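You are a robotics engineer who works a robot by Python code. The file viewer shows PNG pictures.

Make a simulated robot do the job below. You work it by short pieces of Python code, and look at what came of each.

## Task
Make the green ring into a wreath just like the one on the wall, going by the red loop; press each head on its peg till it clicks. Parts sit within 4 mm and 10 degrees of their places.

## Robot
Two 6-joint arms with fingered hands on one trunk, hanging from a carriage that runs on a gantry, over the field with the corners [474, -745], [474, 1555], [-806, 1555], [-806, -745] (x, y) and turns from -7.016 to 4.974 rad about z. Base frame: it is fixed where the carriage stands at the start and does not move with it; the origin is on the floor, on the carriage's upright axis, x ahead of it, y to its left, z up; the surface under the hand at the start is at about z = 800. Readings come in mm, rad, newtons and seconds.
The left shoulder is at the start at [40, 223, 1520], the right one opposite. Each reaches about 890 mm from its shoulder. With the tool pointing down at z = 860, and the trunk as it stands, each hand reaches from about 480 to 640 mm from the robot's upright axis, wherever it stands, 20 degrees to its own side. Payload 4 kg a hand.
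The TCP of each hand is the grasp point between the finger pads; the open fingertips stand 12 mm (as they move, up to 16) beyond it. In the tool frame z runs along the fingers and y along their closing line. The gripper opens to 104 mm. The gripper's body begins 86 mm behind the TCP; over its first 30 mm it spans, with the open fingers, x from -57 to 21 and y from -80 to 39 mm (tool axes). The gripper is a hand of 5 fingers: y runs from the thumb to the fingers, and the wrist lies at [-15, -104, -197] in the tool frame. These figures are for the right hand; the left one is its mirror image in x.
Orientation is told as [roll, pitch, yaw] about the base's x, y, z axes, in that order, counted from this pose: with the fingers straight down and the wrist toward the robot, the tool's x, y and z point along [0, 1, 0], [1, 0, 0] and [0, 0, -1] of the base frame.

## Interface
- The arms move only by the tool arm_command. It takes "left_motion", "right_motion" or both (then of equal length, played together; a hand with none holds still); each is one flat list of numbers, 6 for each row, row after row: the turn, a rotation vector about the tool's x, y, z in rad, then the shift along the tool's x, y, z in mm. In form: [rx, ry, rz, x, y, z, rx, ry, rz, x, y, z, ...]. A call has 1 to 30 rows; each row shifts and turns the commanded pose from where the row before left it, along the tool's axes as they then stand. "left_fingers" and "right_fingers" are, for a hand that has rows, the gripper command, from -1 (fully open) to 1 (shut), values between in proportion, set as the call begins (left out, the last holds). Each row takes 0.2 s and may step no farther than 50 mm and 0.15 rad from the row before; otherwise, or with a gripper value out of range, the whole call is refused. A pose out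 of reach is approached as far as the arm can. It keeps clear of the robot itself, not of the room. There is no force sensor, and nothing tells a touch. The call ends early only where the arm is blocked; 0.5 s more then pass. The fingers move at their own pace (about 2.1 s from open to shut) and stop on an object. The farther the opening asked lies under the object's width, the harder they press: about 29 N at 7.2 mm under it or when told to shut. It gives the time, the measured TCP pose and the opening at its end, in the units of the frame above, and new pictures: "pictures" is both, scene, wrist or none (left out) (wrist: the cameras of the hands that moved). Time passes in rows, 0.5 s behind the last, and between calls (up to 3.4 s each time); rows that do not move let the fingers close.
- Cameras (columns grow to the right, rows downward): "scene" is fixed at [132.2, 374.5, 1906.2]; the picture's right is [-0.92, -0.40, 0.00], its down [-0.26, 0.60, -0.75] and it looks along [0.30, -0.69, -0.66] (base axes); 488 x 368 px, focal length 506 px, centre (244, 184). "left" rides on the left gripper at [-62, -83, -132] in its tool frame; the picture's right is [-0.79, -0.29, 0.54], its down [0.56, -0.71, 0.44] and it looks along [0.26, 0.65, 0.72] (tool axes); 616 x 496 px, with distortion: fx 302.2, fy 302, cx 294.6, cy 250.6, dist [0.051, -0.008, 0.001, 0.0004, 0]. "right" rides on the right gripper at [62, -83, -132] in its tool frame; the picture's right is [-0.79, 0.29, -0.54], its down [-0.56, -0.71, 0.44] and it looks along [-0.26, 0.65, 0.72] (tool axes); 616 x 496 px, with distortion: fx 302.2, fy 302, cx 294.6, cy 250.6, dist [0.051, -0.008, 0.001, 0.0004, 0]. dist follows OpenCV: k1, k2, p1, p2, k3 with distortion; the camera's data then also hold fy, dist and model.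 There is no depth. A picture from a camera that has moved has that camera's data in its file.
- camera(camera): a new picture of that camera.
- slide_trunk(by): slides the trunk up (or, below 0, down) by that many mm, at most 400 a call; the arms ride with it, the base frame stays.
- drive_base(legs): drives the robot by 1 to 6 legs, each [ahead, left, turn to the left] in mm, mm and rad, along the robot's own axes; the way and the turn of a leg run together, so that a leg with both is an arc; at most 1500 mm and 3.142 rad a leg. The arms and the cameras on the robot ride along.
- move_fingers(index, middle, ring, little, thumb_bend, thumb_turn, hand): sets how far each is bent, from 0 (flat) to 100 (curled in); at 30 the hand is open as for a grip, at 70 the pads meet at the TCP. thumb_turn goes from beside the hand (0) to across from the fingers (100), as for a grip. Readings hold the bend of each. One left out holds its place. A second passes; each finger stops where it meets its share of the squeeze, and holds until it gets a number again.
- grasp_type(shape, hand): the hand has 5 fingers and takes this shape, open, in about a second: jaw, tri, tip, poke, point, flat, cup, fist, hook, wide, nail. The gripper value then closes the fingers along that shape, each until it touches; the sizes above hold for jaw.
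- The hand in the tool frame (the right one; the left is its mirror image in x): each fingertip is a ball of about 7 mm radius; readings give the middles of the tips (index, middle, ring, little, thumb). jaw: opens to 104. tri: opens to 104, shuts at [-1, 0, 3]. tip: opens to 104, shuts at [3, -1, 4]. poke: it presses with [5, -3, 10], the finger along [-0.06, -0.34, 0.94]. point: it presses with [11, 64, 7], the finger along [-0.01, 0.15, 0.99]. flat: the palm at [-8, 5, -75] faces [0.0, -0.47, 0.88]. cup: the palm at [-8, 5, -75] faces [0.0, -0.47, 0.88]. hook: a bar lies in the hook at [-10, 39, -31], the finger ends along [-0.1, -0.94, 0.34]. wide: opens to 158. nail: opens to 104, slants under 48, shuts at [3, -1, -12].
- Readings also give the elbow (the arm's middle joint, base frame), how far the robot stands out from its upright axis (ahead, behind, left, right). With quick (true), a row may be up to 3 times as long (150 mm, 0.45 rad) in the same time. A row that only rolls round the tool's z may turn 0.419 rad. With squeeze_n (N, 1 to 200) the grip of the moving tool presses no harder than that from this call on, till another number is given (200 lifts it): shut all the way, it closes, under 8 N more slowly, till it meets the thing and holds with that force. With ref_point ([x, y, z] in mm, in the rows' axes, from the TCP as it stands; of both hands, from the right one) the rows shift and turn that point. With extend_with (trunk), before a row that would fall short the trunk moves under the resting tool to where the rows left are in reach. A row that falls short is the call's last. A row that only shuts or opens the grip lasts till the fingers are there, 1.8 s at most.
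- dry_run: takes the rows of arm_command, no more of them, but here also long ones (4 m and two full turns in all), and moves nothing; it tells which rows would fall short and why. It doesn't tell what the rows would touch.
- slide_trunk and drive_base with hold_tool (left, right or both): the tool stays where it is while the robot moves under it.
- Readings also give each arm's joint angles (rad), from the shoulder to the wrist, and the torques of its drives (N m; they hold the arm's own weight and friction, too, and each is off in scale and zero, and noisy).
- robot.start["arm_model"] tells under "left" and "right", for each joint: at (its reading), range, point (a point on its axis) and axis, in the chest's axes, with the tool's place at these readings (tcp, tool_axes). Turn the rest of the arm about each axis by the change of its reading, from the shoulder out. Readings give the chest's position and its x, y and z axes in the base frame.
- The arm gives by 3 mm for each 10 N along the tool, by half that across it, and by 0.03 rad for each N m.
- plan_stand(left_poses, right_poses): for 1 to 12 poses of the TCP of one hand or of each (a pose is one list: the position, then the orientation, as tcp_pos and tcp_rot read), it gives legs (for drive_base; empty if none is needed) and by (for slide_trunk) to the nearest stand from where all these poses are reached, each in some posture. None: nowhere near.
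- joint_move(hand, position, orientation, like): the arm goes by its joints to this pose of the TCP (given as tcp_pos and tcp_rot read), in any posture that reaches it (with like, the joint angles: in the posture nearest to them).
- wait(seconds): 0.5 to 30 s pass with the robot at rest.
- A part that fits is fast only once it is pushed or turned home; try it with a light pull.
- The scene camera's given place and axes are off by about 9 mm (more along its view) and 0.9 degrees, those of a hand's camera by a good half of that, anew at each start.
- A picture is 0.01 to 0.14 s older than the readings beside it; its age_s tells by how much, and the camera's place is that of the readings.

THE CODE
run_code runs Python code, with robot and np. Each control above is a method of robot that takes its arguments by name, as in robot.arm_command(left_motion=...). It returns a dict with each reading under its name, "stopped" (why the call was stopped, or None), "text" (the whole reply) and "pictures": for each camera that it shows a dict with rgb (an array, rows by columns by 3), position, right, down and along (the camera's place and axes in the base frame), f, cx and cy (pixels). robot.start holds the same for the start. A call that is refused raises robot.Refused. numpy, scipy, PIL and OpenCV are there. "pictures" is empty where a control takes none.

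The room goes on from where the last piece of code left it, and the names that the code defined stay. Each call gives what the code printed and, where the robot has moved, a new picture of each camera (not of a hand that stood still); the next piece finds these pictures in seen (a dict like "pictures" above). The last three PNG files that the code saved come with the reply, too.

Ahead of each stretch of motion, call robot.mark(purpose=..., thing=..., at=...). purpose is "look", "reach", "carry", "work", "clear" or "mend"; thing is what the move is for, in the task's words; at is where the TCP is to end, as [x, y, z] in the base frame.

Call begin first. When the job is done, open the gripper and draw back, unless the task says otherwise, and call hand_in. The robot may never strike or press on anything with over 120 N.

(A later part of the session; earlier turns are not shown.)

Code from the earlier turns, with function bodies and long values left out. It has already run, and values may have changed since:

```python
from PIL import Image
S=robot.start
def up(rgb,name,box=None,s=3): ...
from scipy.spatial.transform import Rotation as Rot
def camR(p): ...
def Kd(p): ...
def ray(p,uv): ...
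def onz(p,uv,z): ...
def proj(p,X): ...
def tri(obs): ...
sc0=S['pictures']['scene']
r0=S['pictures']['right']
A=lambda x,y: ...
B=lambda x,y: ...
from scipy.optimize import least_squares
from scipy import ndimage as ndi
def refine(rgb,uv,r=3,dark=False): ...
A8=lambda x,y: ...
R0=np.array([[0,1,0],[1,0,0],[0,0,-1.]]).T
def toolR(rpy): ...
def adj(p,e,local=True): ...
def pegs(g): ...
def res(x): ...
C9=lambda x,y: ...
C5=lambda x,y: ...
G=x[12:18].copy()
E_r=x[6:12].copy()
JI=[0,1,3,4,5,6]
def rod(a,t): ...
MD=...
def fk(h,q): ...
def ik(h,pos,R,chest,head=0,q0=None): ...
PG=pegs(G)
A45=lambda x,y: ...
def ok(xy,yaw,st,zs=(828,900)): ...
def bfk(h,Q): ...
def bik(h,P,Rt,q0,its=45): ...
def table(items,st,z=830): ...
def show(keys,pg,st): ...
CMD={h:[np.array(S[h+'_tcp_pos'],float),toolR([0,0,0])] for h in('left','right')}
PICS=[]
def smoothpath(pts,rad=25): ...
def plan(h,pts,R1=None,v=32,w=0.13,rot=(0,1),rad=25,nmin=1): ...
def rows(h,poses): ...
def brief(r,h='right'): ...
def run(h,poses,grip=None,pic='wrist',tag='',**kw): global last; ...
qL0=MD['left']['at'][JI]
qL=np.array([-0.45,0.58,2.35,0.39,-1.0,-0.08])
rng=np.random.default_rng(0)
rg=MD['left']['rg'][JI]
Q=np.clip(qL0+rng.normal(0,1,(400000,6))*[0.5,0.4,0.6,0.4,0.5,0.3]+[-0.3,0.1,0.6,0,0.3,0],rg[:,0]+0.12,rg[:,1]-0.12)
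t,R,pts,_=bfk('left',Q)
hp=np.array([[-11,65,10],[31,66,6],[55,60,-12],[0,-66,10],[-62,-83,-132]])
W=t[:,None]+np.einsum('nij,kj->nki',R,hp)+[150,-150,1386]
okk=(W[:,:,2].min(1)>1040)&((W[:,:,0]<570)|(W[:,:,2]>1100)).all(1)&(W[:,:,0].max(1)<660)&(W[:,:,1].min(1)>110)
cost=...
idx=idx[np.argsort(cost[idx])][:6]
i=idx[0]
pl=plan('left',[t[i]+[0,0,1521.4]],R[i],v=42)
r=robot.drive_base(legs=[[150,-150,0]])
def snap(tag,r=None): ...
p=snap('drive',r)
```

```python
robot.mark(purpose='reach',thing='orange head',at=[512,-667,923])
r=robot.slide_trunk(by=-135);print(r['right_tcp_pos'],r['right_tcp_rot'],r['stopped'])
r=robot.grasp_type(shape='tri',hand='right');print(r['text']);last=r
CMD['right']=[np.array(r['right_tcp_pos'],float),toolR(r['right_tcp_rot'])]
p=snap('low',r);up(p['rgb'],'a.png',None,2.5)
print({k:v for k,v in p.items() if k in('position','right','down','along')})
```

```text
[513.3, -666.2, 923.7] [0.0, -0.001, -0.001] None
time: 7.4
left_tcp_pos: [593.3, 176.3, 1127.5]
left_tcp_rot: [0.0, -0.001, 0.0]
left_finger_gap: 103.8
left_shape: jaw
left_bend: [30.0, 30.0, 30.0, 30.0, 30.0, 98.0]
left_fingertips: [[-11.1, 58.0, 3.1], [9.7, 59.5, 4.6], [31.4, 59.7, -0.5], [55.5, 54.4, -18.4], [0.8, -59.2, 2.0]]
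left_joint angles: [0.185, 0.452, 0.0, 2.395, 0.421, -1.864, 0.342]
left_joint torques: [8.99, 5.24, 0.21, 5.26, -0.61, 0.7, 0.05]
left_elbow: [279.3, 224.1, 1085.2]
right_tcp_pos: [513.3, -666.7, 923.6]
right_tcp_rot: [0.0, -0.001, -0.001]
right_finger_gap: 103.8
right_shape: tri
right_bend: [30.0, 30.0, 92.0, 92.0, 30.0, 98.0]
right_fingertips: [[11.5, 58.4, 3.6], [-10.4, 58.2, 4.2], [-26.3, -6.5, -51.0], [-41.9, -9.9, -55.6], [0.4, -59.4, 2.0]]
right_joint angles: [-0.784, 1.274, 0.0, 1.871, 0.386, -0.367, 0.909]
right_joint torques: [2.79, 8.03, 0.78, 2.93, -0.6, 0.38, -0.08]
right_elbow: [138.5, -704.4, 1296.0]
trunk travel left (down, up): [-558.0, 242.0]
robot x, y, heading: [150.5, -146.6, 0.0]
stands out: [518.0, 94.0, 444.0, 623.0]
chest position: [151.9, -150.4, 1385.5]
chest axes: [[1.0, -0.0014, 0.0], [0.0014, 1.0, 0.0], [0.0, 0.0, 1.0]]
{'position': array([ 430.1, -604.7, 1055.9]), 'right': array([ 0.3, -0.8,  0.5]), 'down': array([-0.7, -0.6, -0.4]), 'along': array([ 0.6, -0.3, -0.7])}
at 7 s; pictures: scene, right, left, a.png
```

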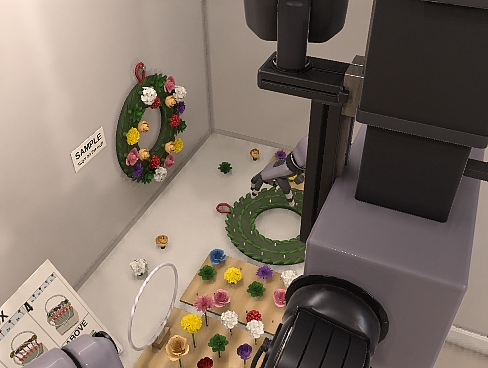

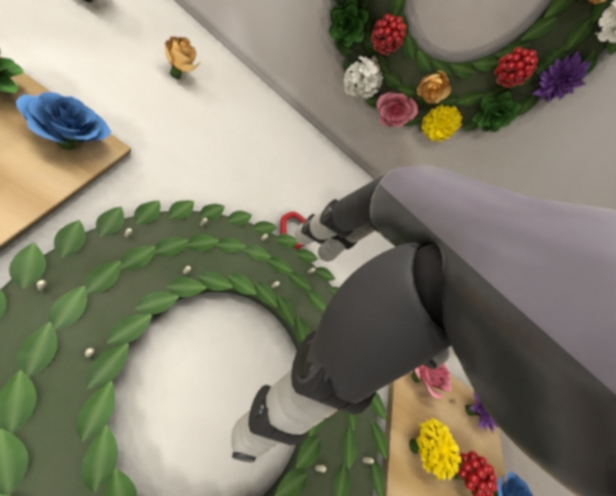

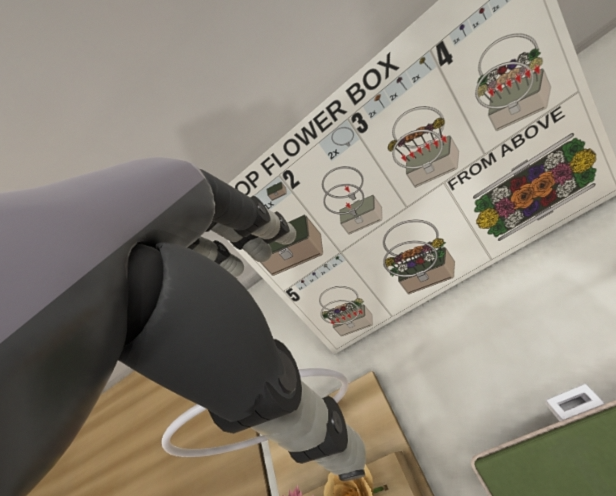

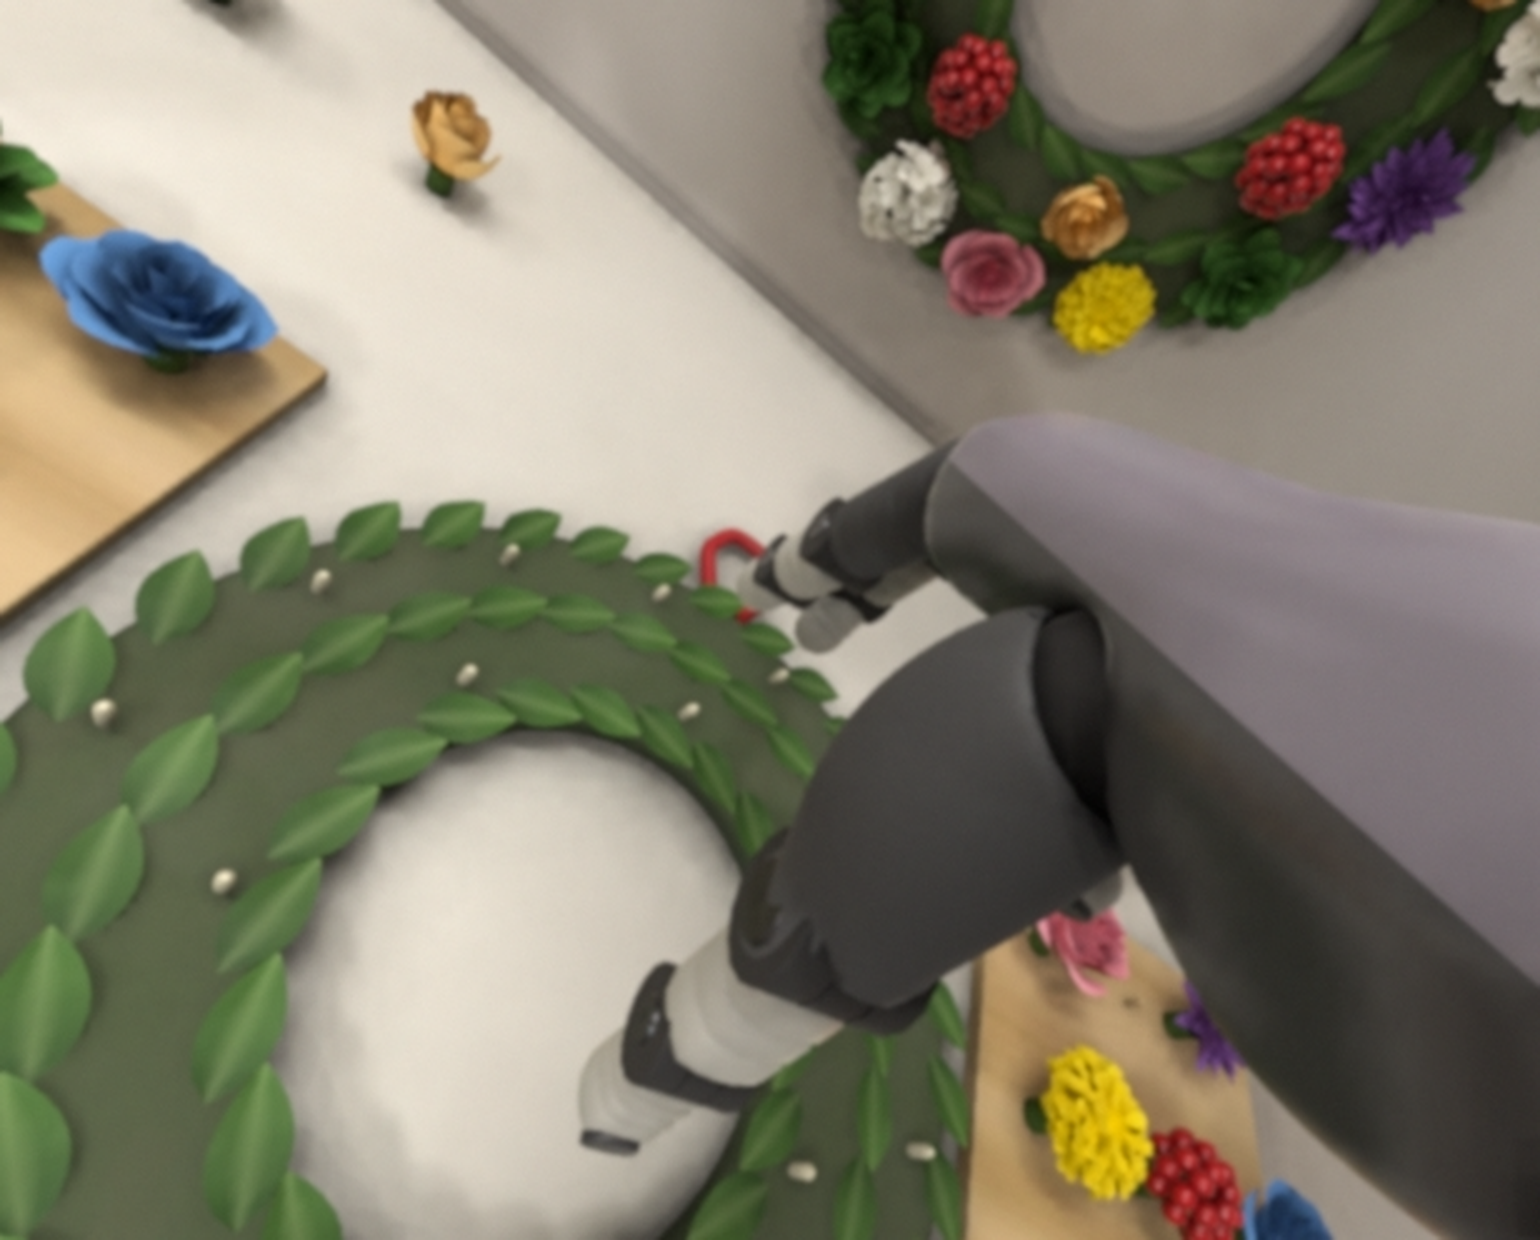

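```python
def pegblob(rgb,uv,r=6):
    im=rgb.astype(float);x0,y0=int(round(uv[0])),int(round(uv[1]))
    if x0<r or y0<r or x0>=im.shape[1]-r or y0>=im.shape[0]-r:return None
    for _ in range(2):
        w=im[y0-r:y0+r+1,x0-r:x0+r+1]
        if w.shape[:2]!=(2*r+1,2*r+1):return None
        s=w[...,0]-0.6*w[...,1]+0.2*w[...,2]; bg=np.percentile(s,35); pk=s.max()
        if pk-bg<22 or w[...,1].mean()<w[...,0].mean()+1:return None
        m=np.clip((s-bg-0.25*(pk-bg))/(0.3*(pk-bg)),0,1);lab,n=ndi.label(m>0);m=m*(lab==lab.ravel()[s.argmax()])
        if m[0].any() and m[-1].any() or m[:,0].any() and m[:,-1].any():return None
        yy,xx=np.mgrid[y0-r:y0+r+1,x0-r:x0+r+1];u,v=(m*xx).sum()/m.sum(),(m*yy).sum()/m.sum();x0,y0=int(round(u)),int(round(v))
        if x0<r or y0<r:return None
    if m[0].any() or m[-1].any() or m[:,0].any() or m[:,-1].any():return None
    return np.array([u,v])
TAKEN=set()
def findpegs(p,tol=5):
    c=adj(p,E_r);P=pegs(G);uv=proj(c,P);d=(P-c['position'])@c['along'];o={}
    for i in range(21):
        if i in TAKEN or d[i]<50 or not(0<uv[i,0]<616 and 0<uv[i,1]<496):continue
        b=pegblob(p['rgb'],uv[i],int(np.clip(302*7/d[i]+2,6,14)))
        if b is not None and np.linalg.norm(b-uv[i])<tol:o[i]=b
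    p['pegs']=o;return {i:np.round(o[i]-uv[i],1).tolist() for i in o}
for p in PICS:print(p['tag'],findpegs(p,8))
p=PICS[-1];T=np.array(p['r']['right_tcp_pos']);R=toolR(p['r']['right_tcp_rot']);ft=np.array(p['r']['right_fingertips'])
print('tips nominal',proj(p,T+ft@R.T)*2.5+1.25,'adj',proj(adj(p,E_r),T+ft@R.T)*2.5+1.25)
from PIL import ImageDraw
def view(p,box,s,name,circles=(),lines=(),pts=(),gamma=1):
    a=p['rgb'] if gamma==1 else (255*(p['rgb']/255.)**gamma).astype(np.uint8)
    im=Image.fromarray(a).crop(box).resize((int((box[2]-box[0])*s),int((box[3]-box[1])*s)),Image.BICUBIC);d=ImageDraw.Draw(im)
    f=lambda q:((q[0]+.5-box[0])*s,(q[1]+.5-box[1])*s)
    for L,col in lines:d.line([f(q) for q in L],fill=col,width=1)
    for q,col in pts:
        x,y=f(q);d.line([x-5,y,x+5,y],fill=col);d.line([x,y-5,x,y+5],fill=col)
    if name:im.save(name)
    return im
def sph(c,X,r):
    d=X-c['position'];d/=np.linalg.norm(d);a=np.cross(d,[0,0.1,1]);a/=np.linalg.norm(a);b=np.cross(d,a);t=np.linspace(0,2*np.pi,50)
    return proj(c,X+r*(np.outer(np.cos(t),a)+np.outer(np.sin(t),b)))
def circ(c,X,r):
    t=np.linspace(0,2*np.pi,50);return proj(c,np.array(X)+r*np.c_[np.cos(t),np.sin(t),0*t])
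c=adj(p,E_r);L=[(sph(c,T+R@f_,7),'cyan') for f_ in ft]
view(p,(280,195,370,275),10,'a.png',lines=L);view(p,(215,385,305,475),10,'b.png',lines=L)
view(p,(20,240,220,380),6,'c.png',pts=[(q,'red') for q in p['pegs'].values()])
```

```text
start {4: [0.3, 0.4], 5: [-0.8, -0.1], 6: [-0.5, 0.1], 7: [-0.4, 0.1], 9: [-0.1, -0.0], 10: [-0.2, -0.0], 11: [0.1, -0.1], 12: [-0.1, 0.1], 13: [0.2, 0.1], 14: [-0.1, 0.2], 19: [-0.3, 0.1], 20: [0.0, 0.0]}
drive {0: [-0.2, -0.9], 1: [0.0, -0.9], 2: [-0.5, -0.5], 4: [-0.8, -0.1], 11: [-0.8, -1.9], 12: [-0.4, -1.7], 13: [-0.2, -1.3], 14: [-0.4, -0.8], 15: [-0.7, -0.5], 19: [-0.9, -1.4], 20: [-0.3, -1.2]}
low {0: [-0.7, 0.3], 4: [-1.0, 1.6], 11: [-2.3, -0.6], 12: [-1.3, -0.5], 13: [-0.7, -0.2], 14: [-0.5, 0.3], 16: [-1.2, 1.7], 19: [-2.0, 0.3], 20: [-1.0, 0.1]}
tips nominal [[ 764.6  579.6]
 [ 825.3  626.7]
 [1016.9  805. ]
 [1104.2  862.3]
 [ 633.8 1085. ]] adj [[ 762.1  574.1]
 [ 822.3  621.8]
 [1010.8  799.1]
 [1096.8  856.7]
 [ 627.1 1074.1]]
at 7 s; pictures: a.png, b.png, c.png
```

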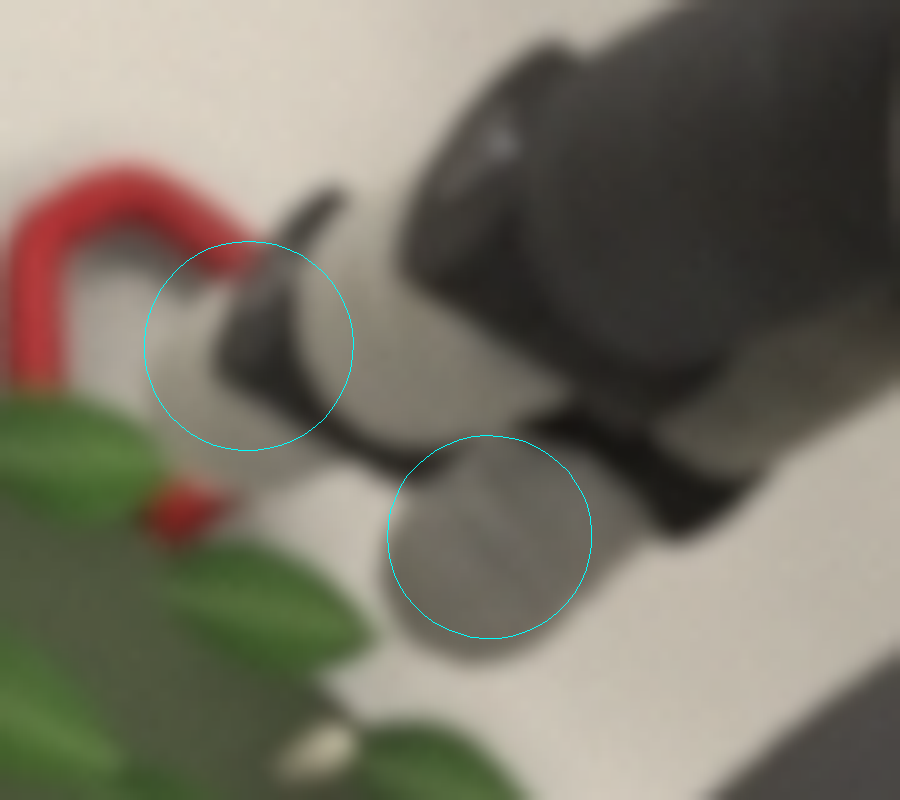

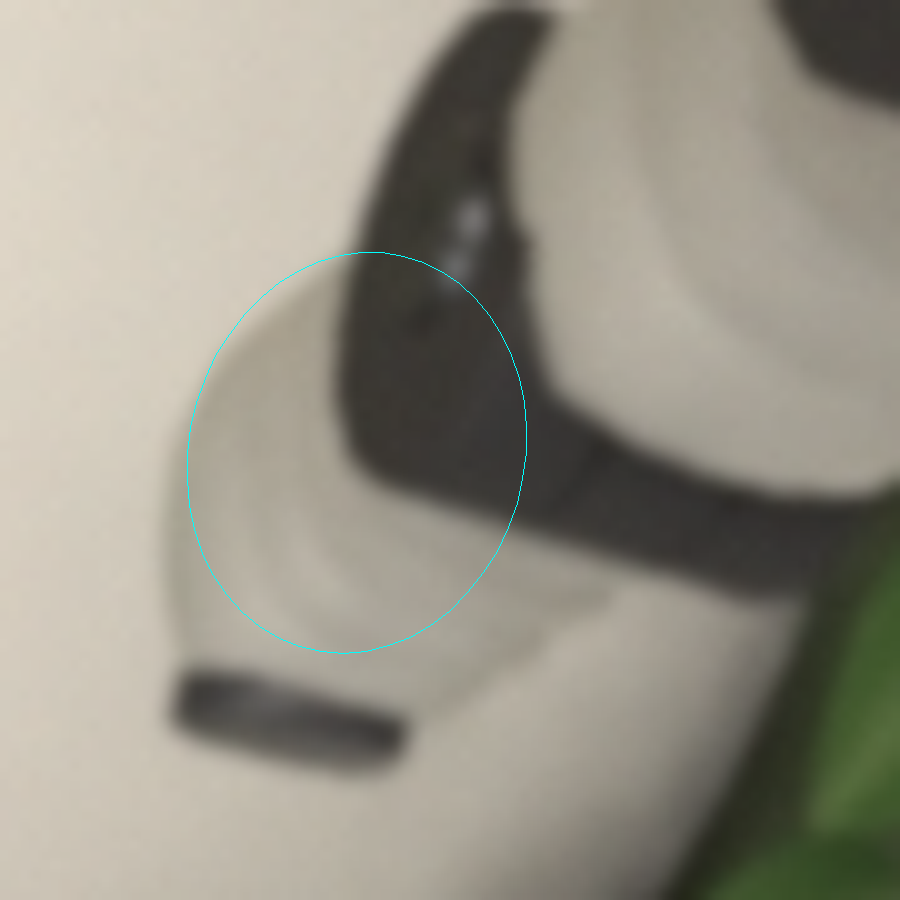

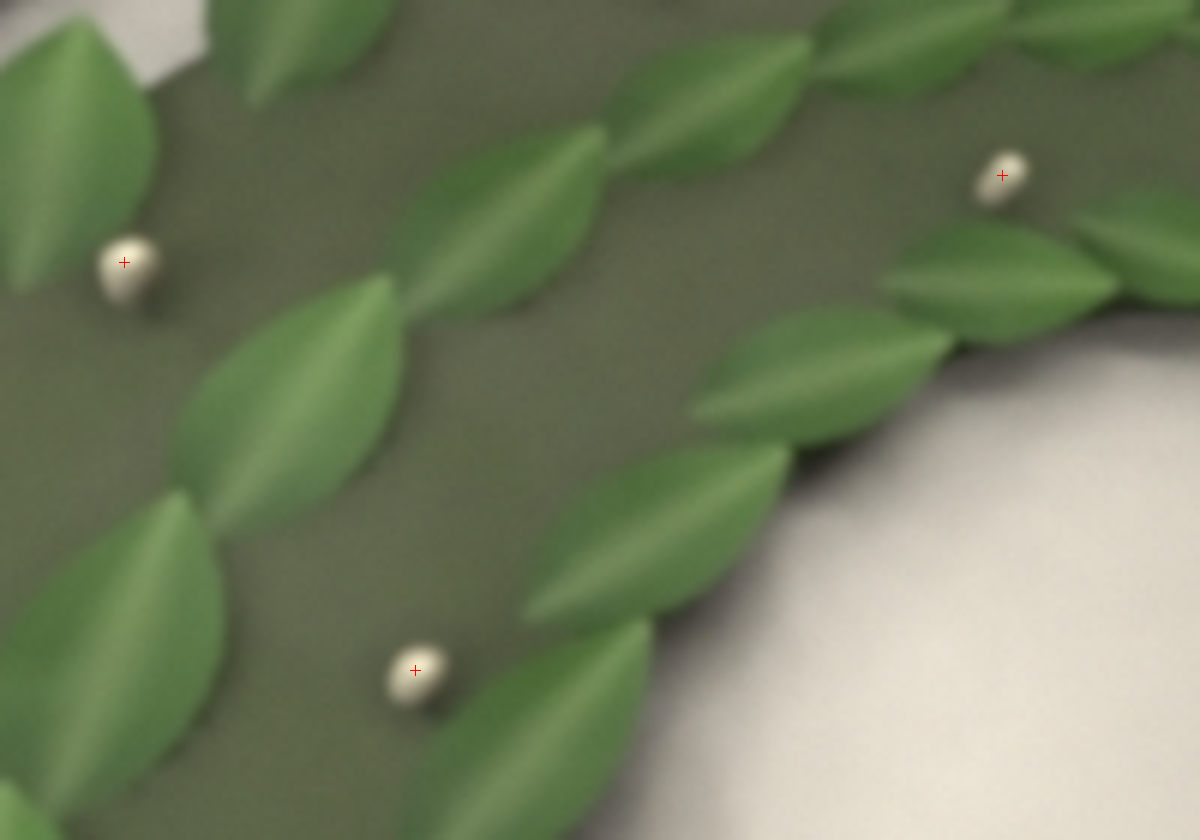

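```python
def basecam(p):
    # mean of the camera's told place and the one from the TCP reading
    return p
FREE={}   # name -> list of (pic index, uv)
def BA(idx=None,verbose=True,zprior=5):
    global E_r,G,PG
    idx=[i for i,p in enumerate(PICS) if p.get('pegs') or any(i==j for o in FREE.values() for j,_ in o)] if idx is None else idx
    fn=[k for k in FREE if sum(j in idx for j,_ in FREE[k])>1]
    X0=np.array([tri([(adj(PICS[j],E_r),uv) for j,uv in FREE[k]])[0] for k in fn]).reshape(-1,3);n=len(idx)
    def res(x):
        e=x[:6];g=x[6:12];D=x[12:12+6*n].reshape(n,6);X=x[12+6*n:].reshape(-1,3);P=pegs(g)
        o=[e[:3]/3,e[3:]/0.006,[(g[2]-817)/zprior],(D[:,:3]/0.55).ravel(),(D[:,3:]/0.0006).ravel()]
        for a,j in enumerate(idx):
            p=PICS[j];c=adj(p,e+D[a]);pg=p.get('pegs',{})
            if pg:o.append((proj(c,P[list(pg)])-np.array(list(pg.values()))).ravel()/0.4)
            for b,k in enumerate(fn):
                for jj,uv in FREE[k]:
                    if jj==j:o.append((proj(c,X[b])[0]-uv)/0.5)
        return np.concatenate(o)
    f=least_squares(res,np.r_[E_r,G,np.zeros(6*n),X0.ravel()],x_scale='jac',loss='soft_l1',f_scale=2);x=f.x
    E_r=x[:6].copy();G=x[6:12].copy();PG=pegs(G);sd=np.sqrt(np.diag(np.linalg.inv(f.jac.T@f.jac)))
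    for a,j in enumerate(idx):PICS[j]['D']=x[12+6*a:18+6*a]
    if verbose:
        Rc=R0.T@camR(r0)
        print('cost %.1f n %d'%(f.cost,len(f.fun)),'mount dt(tool)',Rc@E_r[:3],'sd',sd[:3],'rot deg',np.round(np.degrees(E_r[3:]),2).tolist(),'ring',G[:5],'%.2f'%np.degrees(G[5]),'sd',sd[6:9])
        for k,X in zip(fn,x[12+6*n:].reshape(-1,3)):print('  ',k,X)
def cam(p): return adj(p,E_r+p.get('D',0))
BA()
ims=[view(PICS[0],(253,133,293,173),12,None),view(PICS[1],(137,118,177,158),12,None),view(PICS[2],(155,30,205,85),9,None)]
def sheet(ims,name):
    o=Image.new('RGB',(sum(i.width for i in ims),max(i.height for i in ims)));x=0
    for i in ims:o.paste(i,(x,0));x+=i.width
    o.save(name)
sheet(ims,'a.png')
```

```text
cost 9.2 n 89 mount dt(tool) [-0.  -0.   0.5] sd [2.9 2.9 2.8] rot deg [-0.21, 0.15, -0.7] ring [ 494.8 -685.9  818.4  143.4   98.3] -0.06 sd [3.1 3.2 2.7]
at 7 s; pictures: a.png
```

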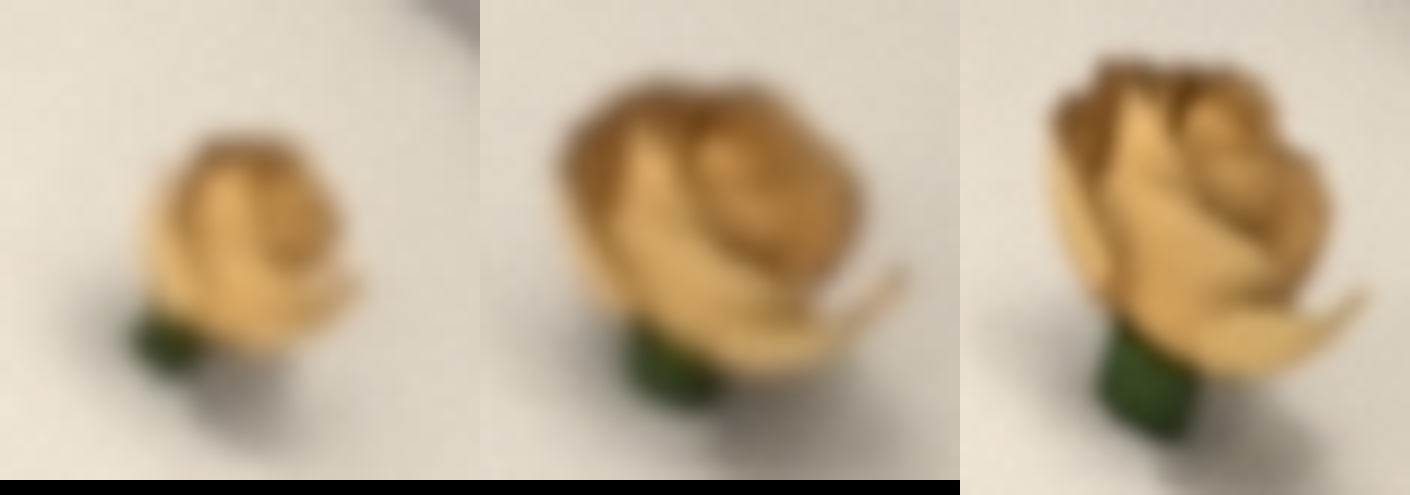

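```python
ft_,e=tri([(cam(PICS[0]),(266.5,161.5)),(cam(PICS[1]),(152.75,148.75)),(cam(PICS[2]),(175.05,74.8))]);print(ft_,e)
hc,e=tri([(cam(PICS[0]),(272.9,152.5)),(cam(PICS[1]),(155.8,135.4)),(cam(PICS[2]),(179.5,52.8))]);print(hc,e)
def headlines(c,xy,z0,prof,col='cyan'):
    return [(circ(c,[xy[0],xy[1],z0+dz],r),col) for dz,r in prof]
prof=[(0,7),(12,7),(22,15),(36,14)]
sheet([view(PICS[j],b,s,None,lines=headlines(cam(PICS[j]),ft_[:2],ft_[2],prof)) for j,b,s in [(0,(253,133,293,173),12),(1,(137,118,177,158),12),(2,(155,30,205,85),9)]],'a.png')
YAW=lambda d:toolR([0,0,np.radians(d)])
pl=plan('right',[[ft_[0],ft_[1],880]],YAW(-40));print(len(pl));print(robot.dry_run(right_motion=rows('right',pl))['text'])
```

```text
[ 782.7 -467.3  796.4] [array([-0.2,  0.2]), array([0.1, 0.1]), array([ 0.2, -0.5])]
[ 780.7 -466.3  825.5] [array([-0.2, -0.2]), array([-0.2,  0.5]), array([ 0.6, -0.3])]
14
every row is in reach
right fingertips at the last pose, as now bent (base frame): [[833.0, -495.0, 877.0], [820.0, -512.0, 876.0], [759.0, -482.0, 931.0], [746.0, -492.0, 936.0], [736.0, -429.0, 878.0]]
at 7 s; pictures: scene, a.png
```

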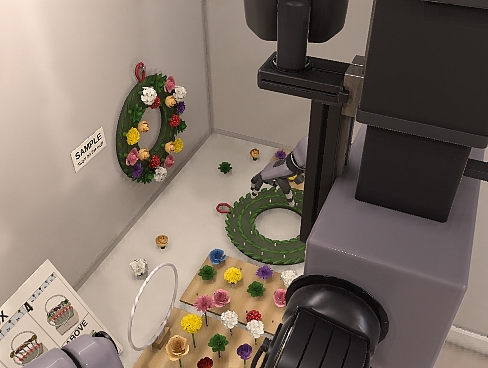

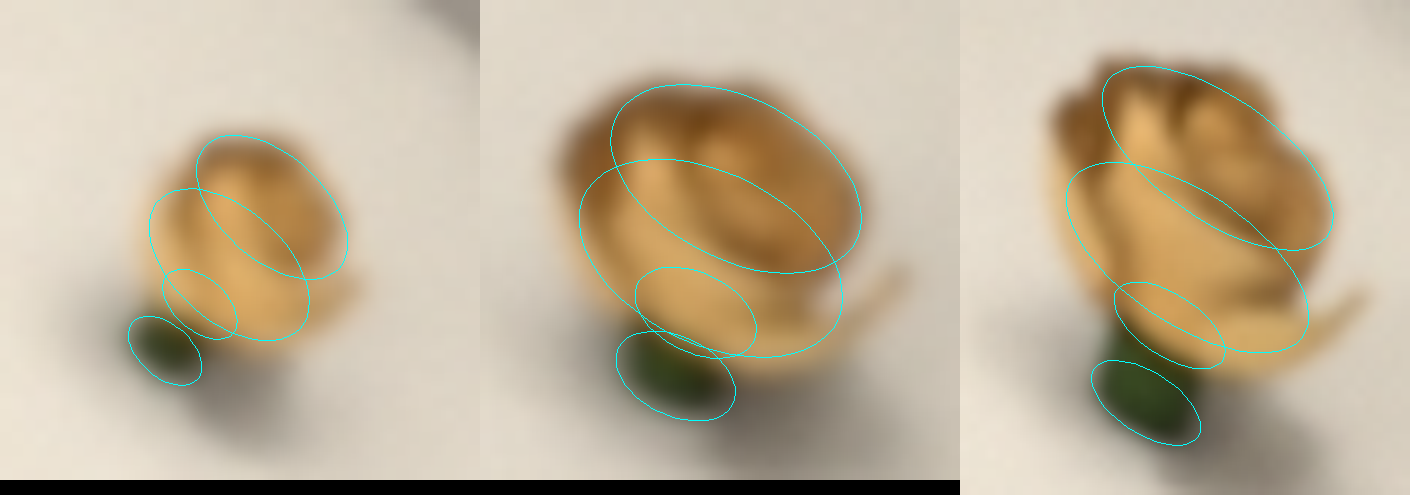

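```python
GR=lambda gap:1-2*gap/104
robot.mark(purpose='reach',thing='orange head',at=[782,-467,828])
r=run('right',plan('right',[[782,-467,885]],YAW(-40)),grip=GR(54),tag='hov orB');print(r['right_fingertips'],r['right_bend'])
p=PICS[-1];print(findpegs(p,10))
c=cam(p);T=np.array(r['right_tcp_pos']);R=toolR(r['right_tcp_rot'])
view(p,(190,230,370,430),6,'a.png',lines=headlines(c,ft_[:2],ft_[2],prof)+[(sph(c,T+R@f_,7),'red') for f_ in np.array(r['right_fingertips'])[[0,1,4]]])
up(p['rgb'],'b.png',None,2.5)
```

```text
t 10.9 stop None tcp [ 780.5 -467.   885.3] meas-cmd [-1.5  0.   0.3] drot(deg) [ 0.1  0.1 -0.1] gap 54.1
[[8.6, 34.0, 4.1], [-9.6, 33.7, 3.8], [-26.2, -7.9, -55.8], [-41.5, -9.8, -60.8], [-0.1, -34.9, 2.6]] [49.0, 49.0, 95.0, 96.0, 49.0, 100.0]
{0: [3.3, 4.0], 1: [3.8, 3.2]}
at 11 s; pictures: scene, right, a.png, b.png
```

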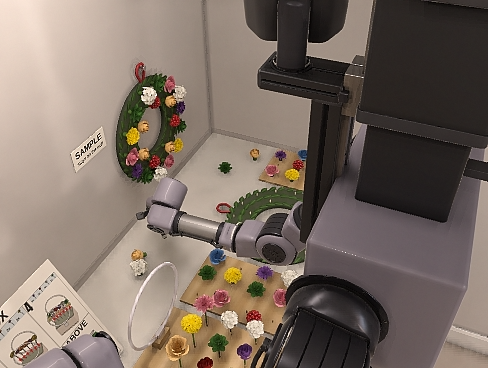

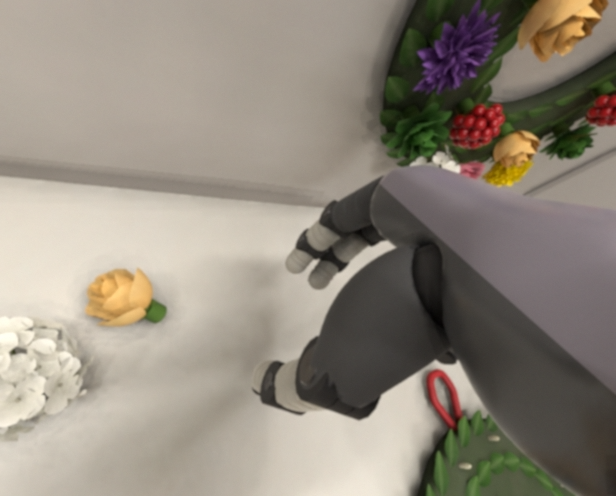

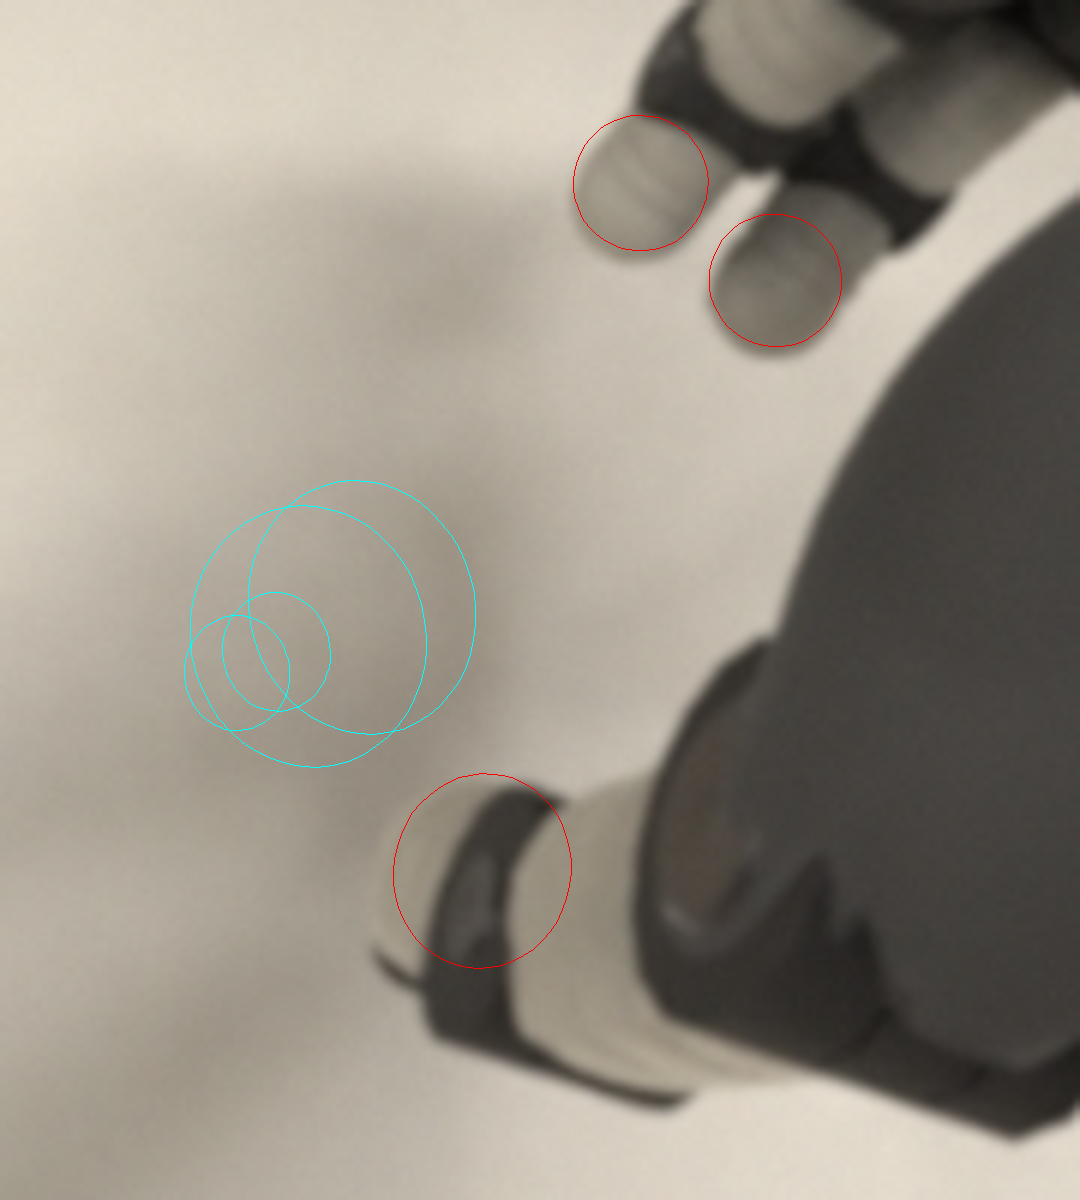

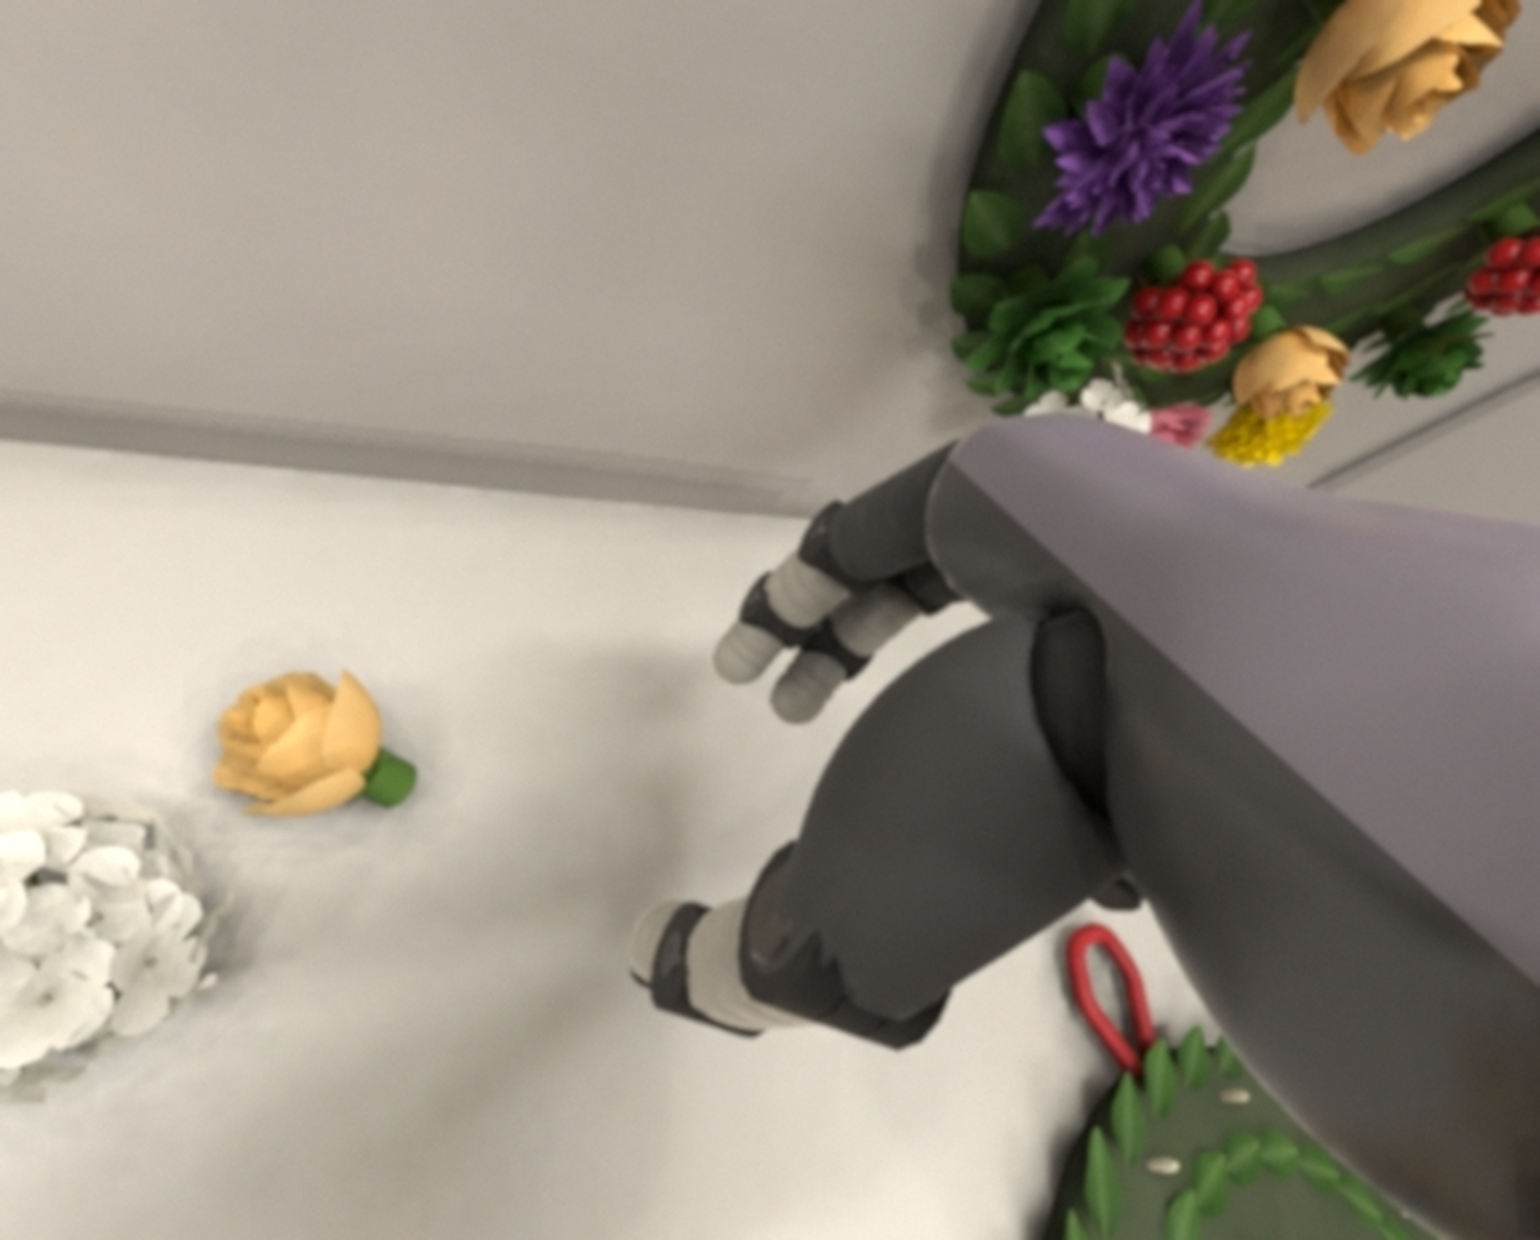

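```python
print(last['text'])
chest=np.array([151.5,-150.2,1385.5])
q=np.array(PICS[2]['r']['right_joint angles'])[JI];cm=CMD['right'];CMD['right']=PICS[2]['cmd'];pl=plan('right',[[782,-467,885]],YAW(-40));CMD['right']=cm
print(np.round(q,2).tolist())
for P_,R_ in pl:
    q,e,pts,sv=ik('right',P_,R_,chest,0,q);print(P_,np.round(q,2).tolist(),round(e,1),pts[2],round(sv))
sc1=seen['scene']
print('lying head',onz(cam(PICS[-1]),[B(298,745),B(392,780)],812))
sheet([view(sc0,(115,205,305,345),4,None),view(sc1,(115,205,305,345),4,None)],'a.png')
```

```text
time: 10.9
left_tcp_pos: [592.2, 177.7, 1127.7]
left_tcp_rot: [0.0, -0.001, 0.0]
left_finger_gap: 103.8
left_shape: jaw
left_bend: [30.0, 30.0, 30.0, 30.0, 30.0, 98.0]
left_fingertips: [[-11.1, 58.0, 3.1], [9.7, 59.5, 4.6], [31.4, 59.7, -0.5], [55.5, 54.4, -18.4], [0.8, -59.2, 2.0]]
left_joint angles: [0.183, 0.452, 0.0, 2.396, 0.421, -1.864, 0.342]
left_joint torques: [9.15, 5.64, 0.33, 5.78, -0.61, 0.72, 0.08]
left_elbow: [275.7, 222.7, 1085.4]
right_tcp_pos: [780.5, -467.0, 885.3]
right_tcp_rot: [0.0, 0.003, -0.7]
right_finger_gap: 54.1
right_shape: tri
right_bend: [49.0, 49.0, 95.0, 96.0, 49.0, 100.0]
right_fingertips: [[8.6, 34.0, 4.1], [-9.6, 33.7, 3.8], [-26.2, -7.9, -55.8], [-41.5, -9.8, -60.8], [-0.1, -34.9, 2.6]]
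right_joint angles: [0.499, -0.035, 0.0, 1.026, -0.499, -1.063, 0.848]
right_joint torques: [12.81, -0.17, 0.75, 8.14, -1.15, 0.37, -0.08]
right_elbow: [379.6, -359.6, 1096.7]
right joints allow a turn about the tool's z of: [0.873, -1.745]
trunk travel left (down, up): [-558.0, 242.0]
robot x, y, heading: [150.5, -146.6, 0.0]
stands out: [684.0, 94.0, 444.0, 379.0]
chest position: [151.8, -150.4, 1385.5]
chest axes: [[1.0, -0.0014, 0.0], [0.0014, 1.0, 0.0], [0.0, 0.0, 1.0]]
[-0.78, 1.27, 1.87, 0.39, -0.37, 0.91]
[ 518.  -663.2  922.9] [-0.72, 1.22, 1.89, 0.46, -0.43, 0.8] 0.0 [ 135.1 -695.9 1275.7] 22
[ 532.  -652.8  920.9] [-0.57, 1.07, 1.91, 0.53, -0.61, 0.62] 0.0 [ 127.2 -674.3 1228.9] 43
[ 554.2 -636.3  917.7] [-0.4, 0.88, 1.9, 0.5, -0.8, 0.51] 0.0 [ 134.2 -638.4 1171.6] 65
[ 577.6 -618.9  914.4] [-0.26, 0.72, 1.88, 0.42, -0.95, 0.46] 0.0 [ 153.8 -599.  1126.8] 79
[ 600.9 -601.6  911. ] [-0.15, 0.57, 1.83, 0.31, -1.05, 0.43] 0.0 [ 179.2 -559.9 1095.1] 88
[ 624.3 -584.2  907.7] [-0.05, 0.45, 1.78, 0.2, -1.11, 0.42] 0.0 [ 206.8 -522.7 1074.4] 94
[ 647.6 -566.9  904.3] [0.04, 0.34, 1.71, 0.09, -1.14, 0.43] 0.0 [ 234.7 -488.4 1062.7] 98
[ 671.  -549.5  900.9] [0.12, 0.25, 1.62, -0.02, -1.15, 0.46] 0.0 [ 261.9 -457.7 1058. ] 100
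[ 694.4 -532.1  897.6] [0.2, 0.17, 1.53, -0.13, -1.15, 0.51] 0.0 [ 288.  -430.9 1058.8] 101
[ 717.7 -514.8  894.2] [0.27, 0.1, 1.42, -0.24, -1.13, 0.57] 0.0 [ 313.3 -407.9 1064.1] 99
[ 741.1 -497.4  890.9] [0.35, 0.04, 1.29, -0.34, -1.11, 0.66] 0.0 [ 338.2 -388.4 1073.1] 96
[ 763.3 -480.9  887.7] [0.43, -0.0, 1.16, -0.43, -1.08, 0.75] 0.0 [ 362.1 -372.8 1085.1] 92
[ 777.3 -470.5  885.7] [0.48, -0.03, 1.06, -0.48, -1.07, 0.83] 0.0 [ 377.7 -364.4 1094.6] 88
[ 782. -467.  885.] [0.5, -0.03, 1.02, -0.5, -1.06, 0.85] 0.0 [ 383.  -361.8 1098.2] 86
lying head [[ 821.2 -396.3  812. ]
 [ 809.3 -416.   812. ]]
at 11 s; pictures: a.png
```

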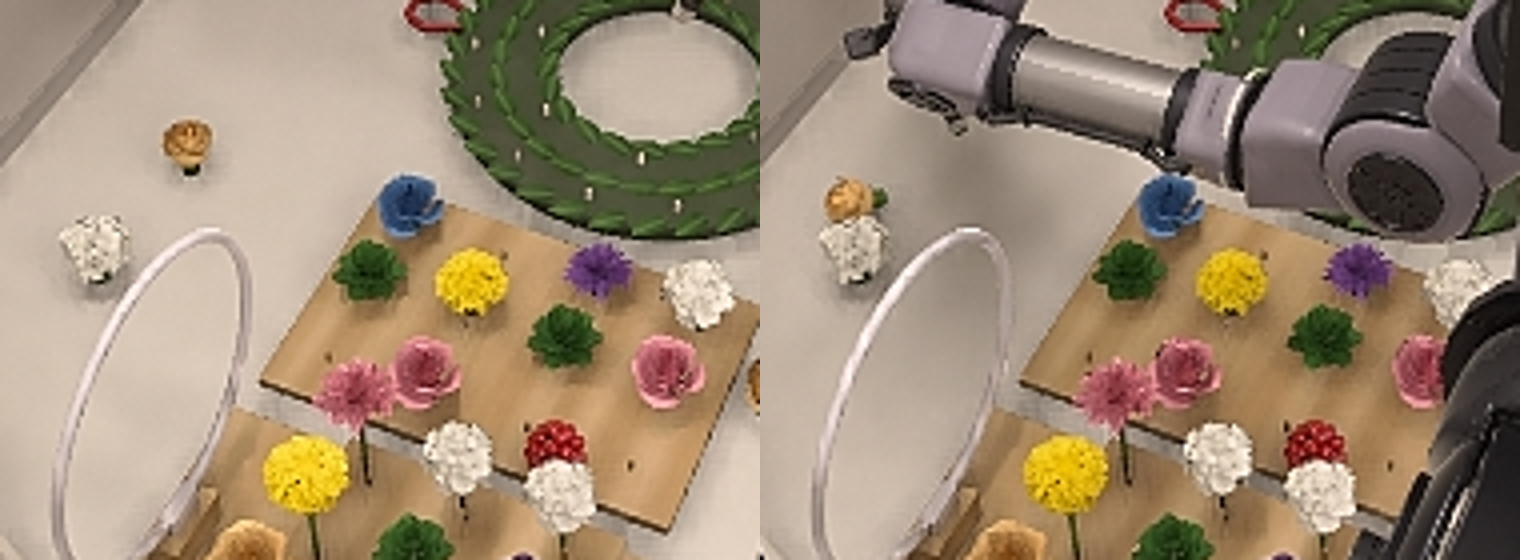

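```python
TIPOBS=[(3,0,(190+637/6-.5,230+192/6-.5)),(3,1,(190+772/6-.5,230+290/6-.5))]
def BA(idx=None,verbose=True,zprior=5):
    global E_r,G,PG
    idx=[i for i,p in enumerate(PICS) if p.get('pegs') or any(i==j for o in FREE.values() for j,_ in o)] if idx is None else idx
    fn=[k for k in FREE if sum(j in idx for j,_ in FREE[k])>1]
    X0=np.array([tri([(adj(PICS[j],E_r),uv) for j,uv in FREE[k]])[0] for k in fn]).reshape(-1,3);n=len(idx)
    def res(x):
        e=x[:6];g=x[6:12];D=x[12:12+6*n].reshape(n,6);X=x[12+6*n:].reshape(-1,3);P=pegs(g)
        o=[e[:3]/3,e[3:]/0.008,[(g[2]-817)/zprior],(D[:,:3]/0.55).ravel(),(D[:,3:]/0.0006).ravel()]
        for j,k,uv in TIPOBS:
            r=PICS[j]['r'];o.append((proj(adj(PICS[j],e),np.array(r['right_tcp_pos'])+toolR(r['right_tcp_rot'])@r['right_fingertips'][k])[0]-uv)/2.0)
        for a,j in enumerate(idx):
            p=PICS[j];c=adj(p,e+D[a]);pg=p.get('pegs',{})
            if pg:o.append((proj(c,P[list(pg)])-np.array(list(pg.values()))).ravel()/0.4)
            for b,k in enumerate(fn):
                for jj,uv in FREE[k]:
                    if jj==j:o.append((proj(c,X[b])[0]-uv)/0.5)
        return np.concatenate(o)
    f=least_squares(res,np.r_[E_r,G,np.zeros(6*n),X0.ravel()],x_scale='jac',loss='soft_l1',f_scale=2);x=f.x
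    E_r=x[:6].copy();G=x[6:12].copy();PG=pegs(G);sd=np.sqrt(np.diag(np.linalg.inv(f.jac.T@f.jac)))
    for a,j in enumerate(idx):PICS[j]['D']=x[12+6*a:18+6*a]
    if verbose:
        Rc=R0.T@camR(r0)
        print('cost %.1f n %d'%(f.cost,len(f.fun)),'mount dt(tool)',Rc@E_r[:3],'sd',sd[:3],'rot deg',np.round(np.degrees(E_r[3:]),2).tolist(),'ring',G[:5],'%.2f'%np.degrees(G[5]),'sd',sd[6:9])
        for k,X in zip(fn,x[12+6*n:].reshape(-1,3)):print('  ',k,X)
BA()
print('orB old foot',tri([(cam(PICS[0]),(266.5,161.5)),(cam(PICS[1]),(152.75,148.75)),(cam(PICS[2]),(175.05,74.8))]))
wc,e=tri([(cam(PICS[0]),B(566,279)),(cam(PICS[1]),B(207,196))]);print(wc,e)
prof=[(0,6),(14,6),(22,22),(34,20)]
sheet([view(PICS[j],b,s,None,lines=headlines(cam(PICS[j]),wc[:2],799,prof)) for j,b,s in [(0,(203,88,249,138),9),(1,(55,50,111,108),8),(2,(65,0,115,30),8)]],'a.png')
view(PICS[3],(0,255,180,455),6,'b.png',lines=headlines(cam(PICS[3]),wc[:2],799,prof))
```

```text
cost 11.3 n 103 mount dt(tool) [ 0.9 -0.5 -1.5] sd [1.  1.  2.6] rot deg [-0.21, 0.04, -0.7] ring [ 493.5 -684.   821.6  142.8   97.8] -0.04 sd [1.6 1.1 1.8]
orB old foot (array([ 780.3, -466. ,  799.3]), [array([-0.2,  0.3]), array([0.1, 0.1]), array([ 0.2, -0.6])])
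[ 781.2 -355.6  831.1] [array([ 0. , -0.2]), array([0. , 0.2])]
at 11 s; pictures: a.png, b.png
```

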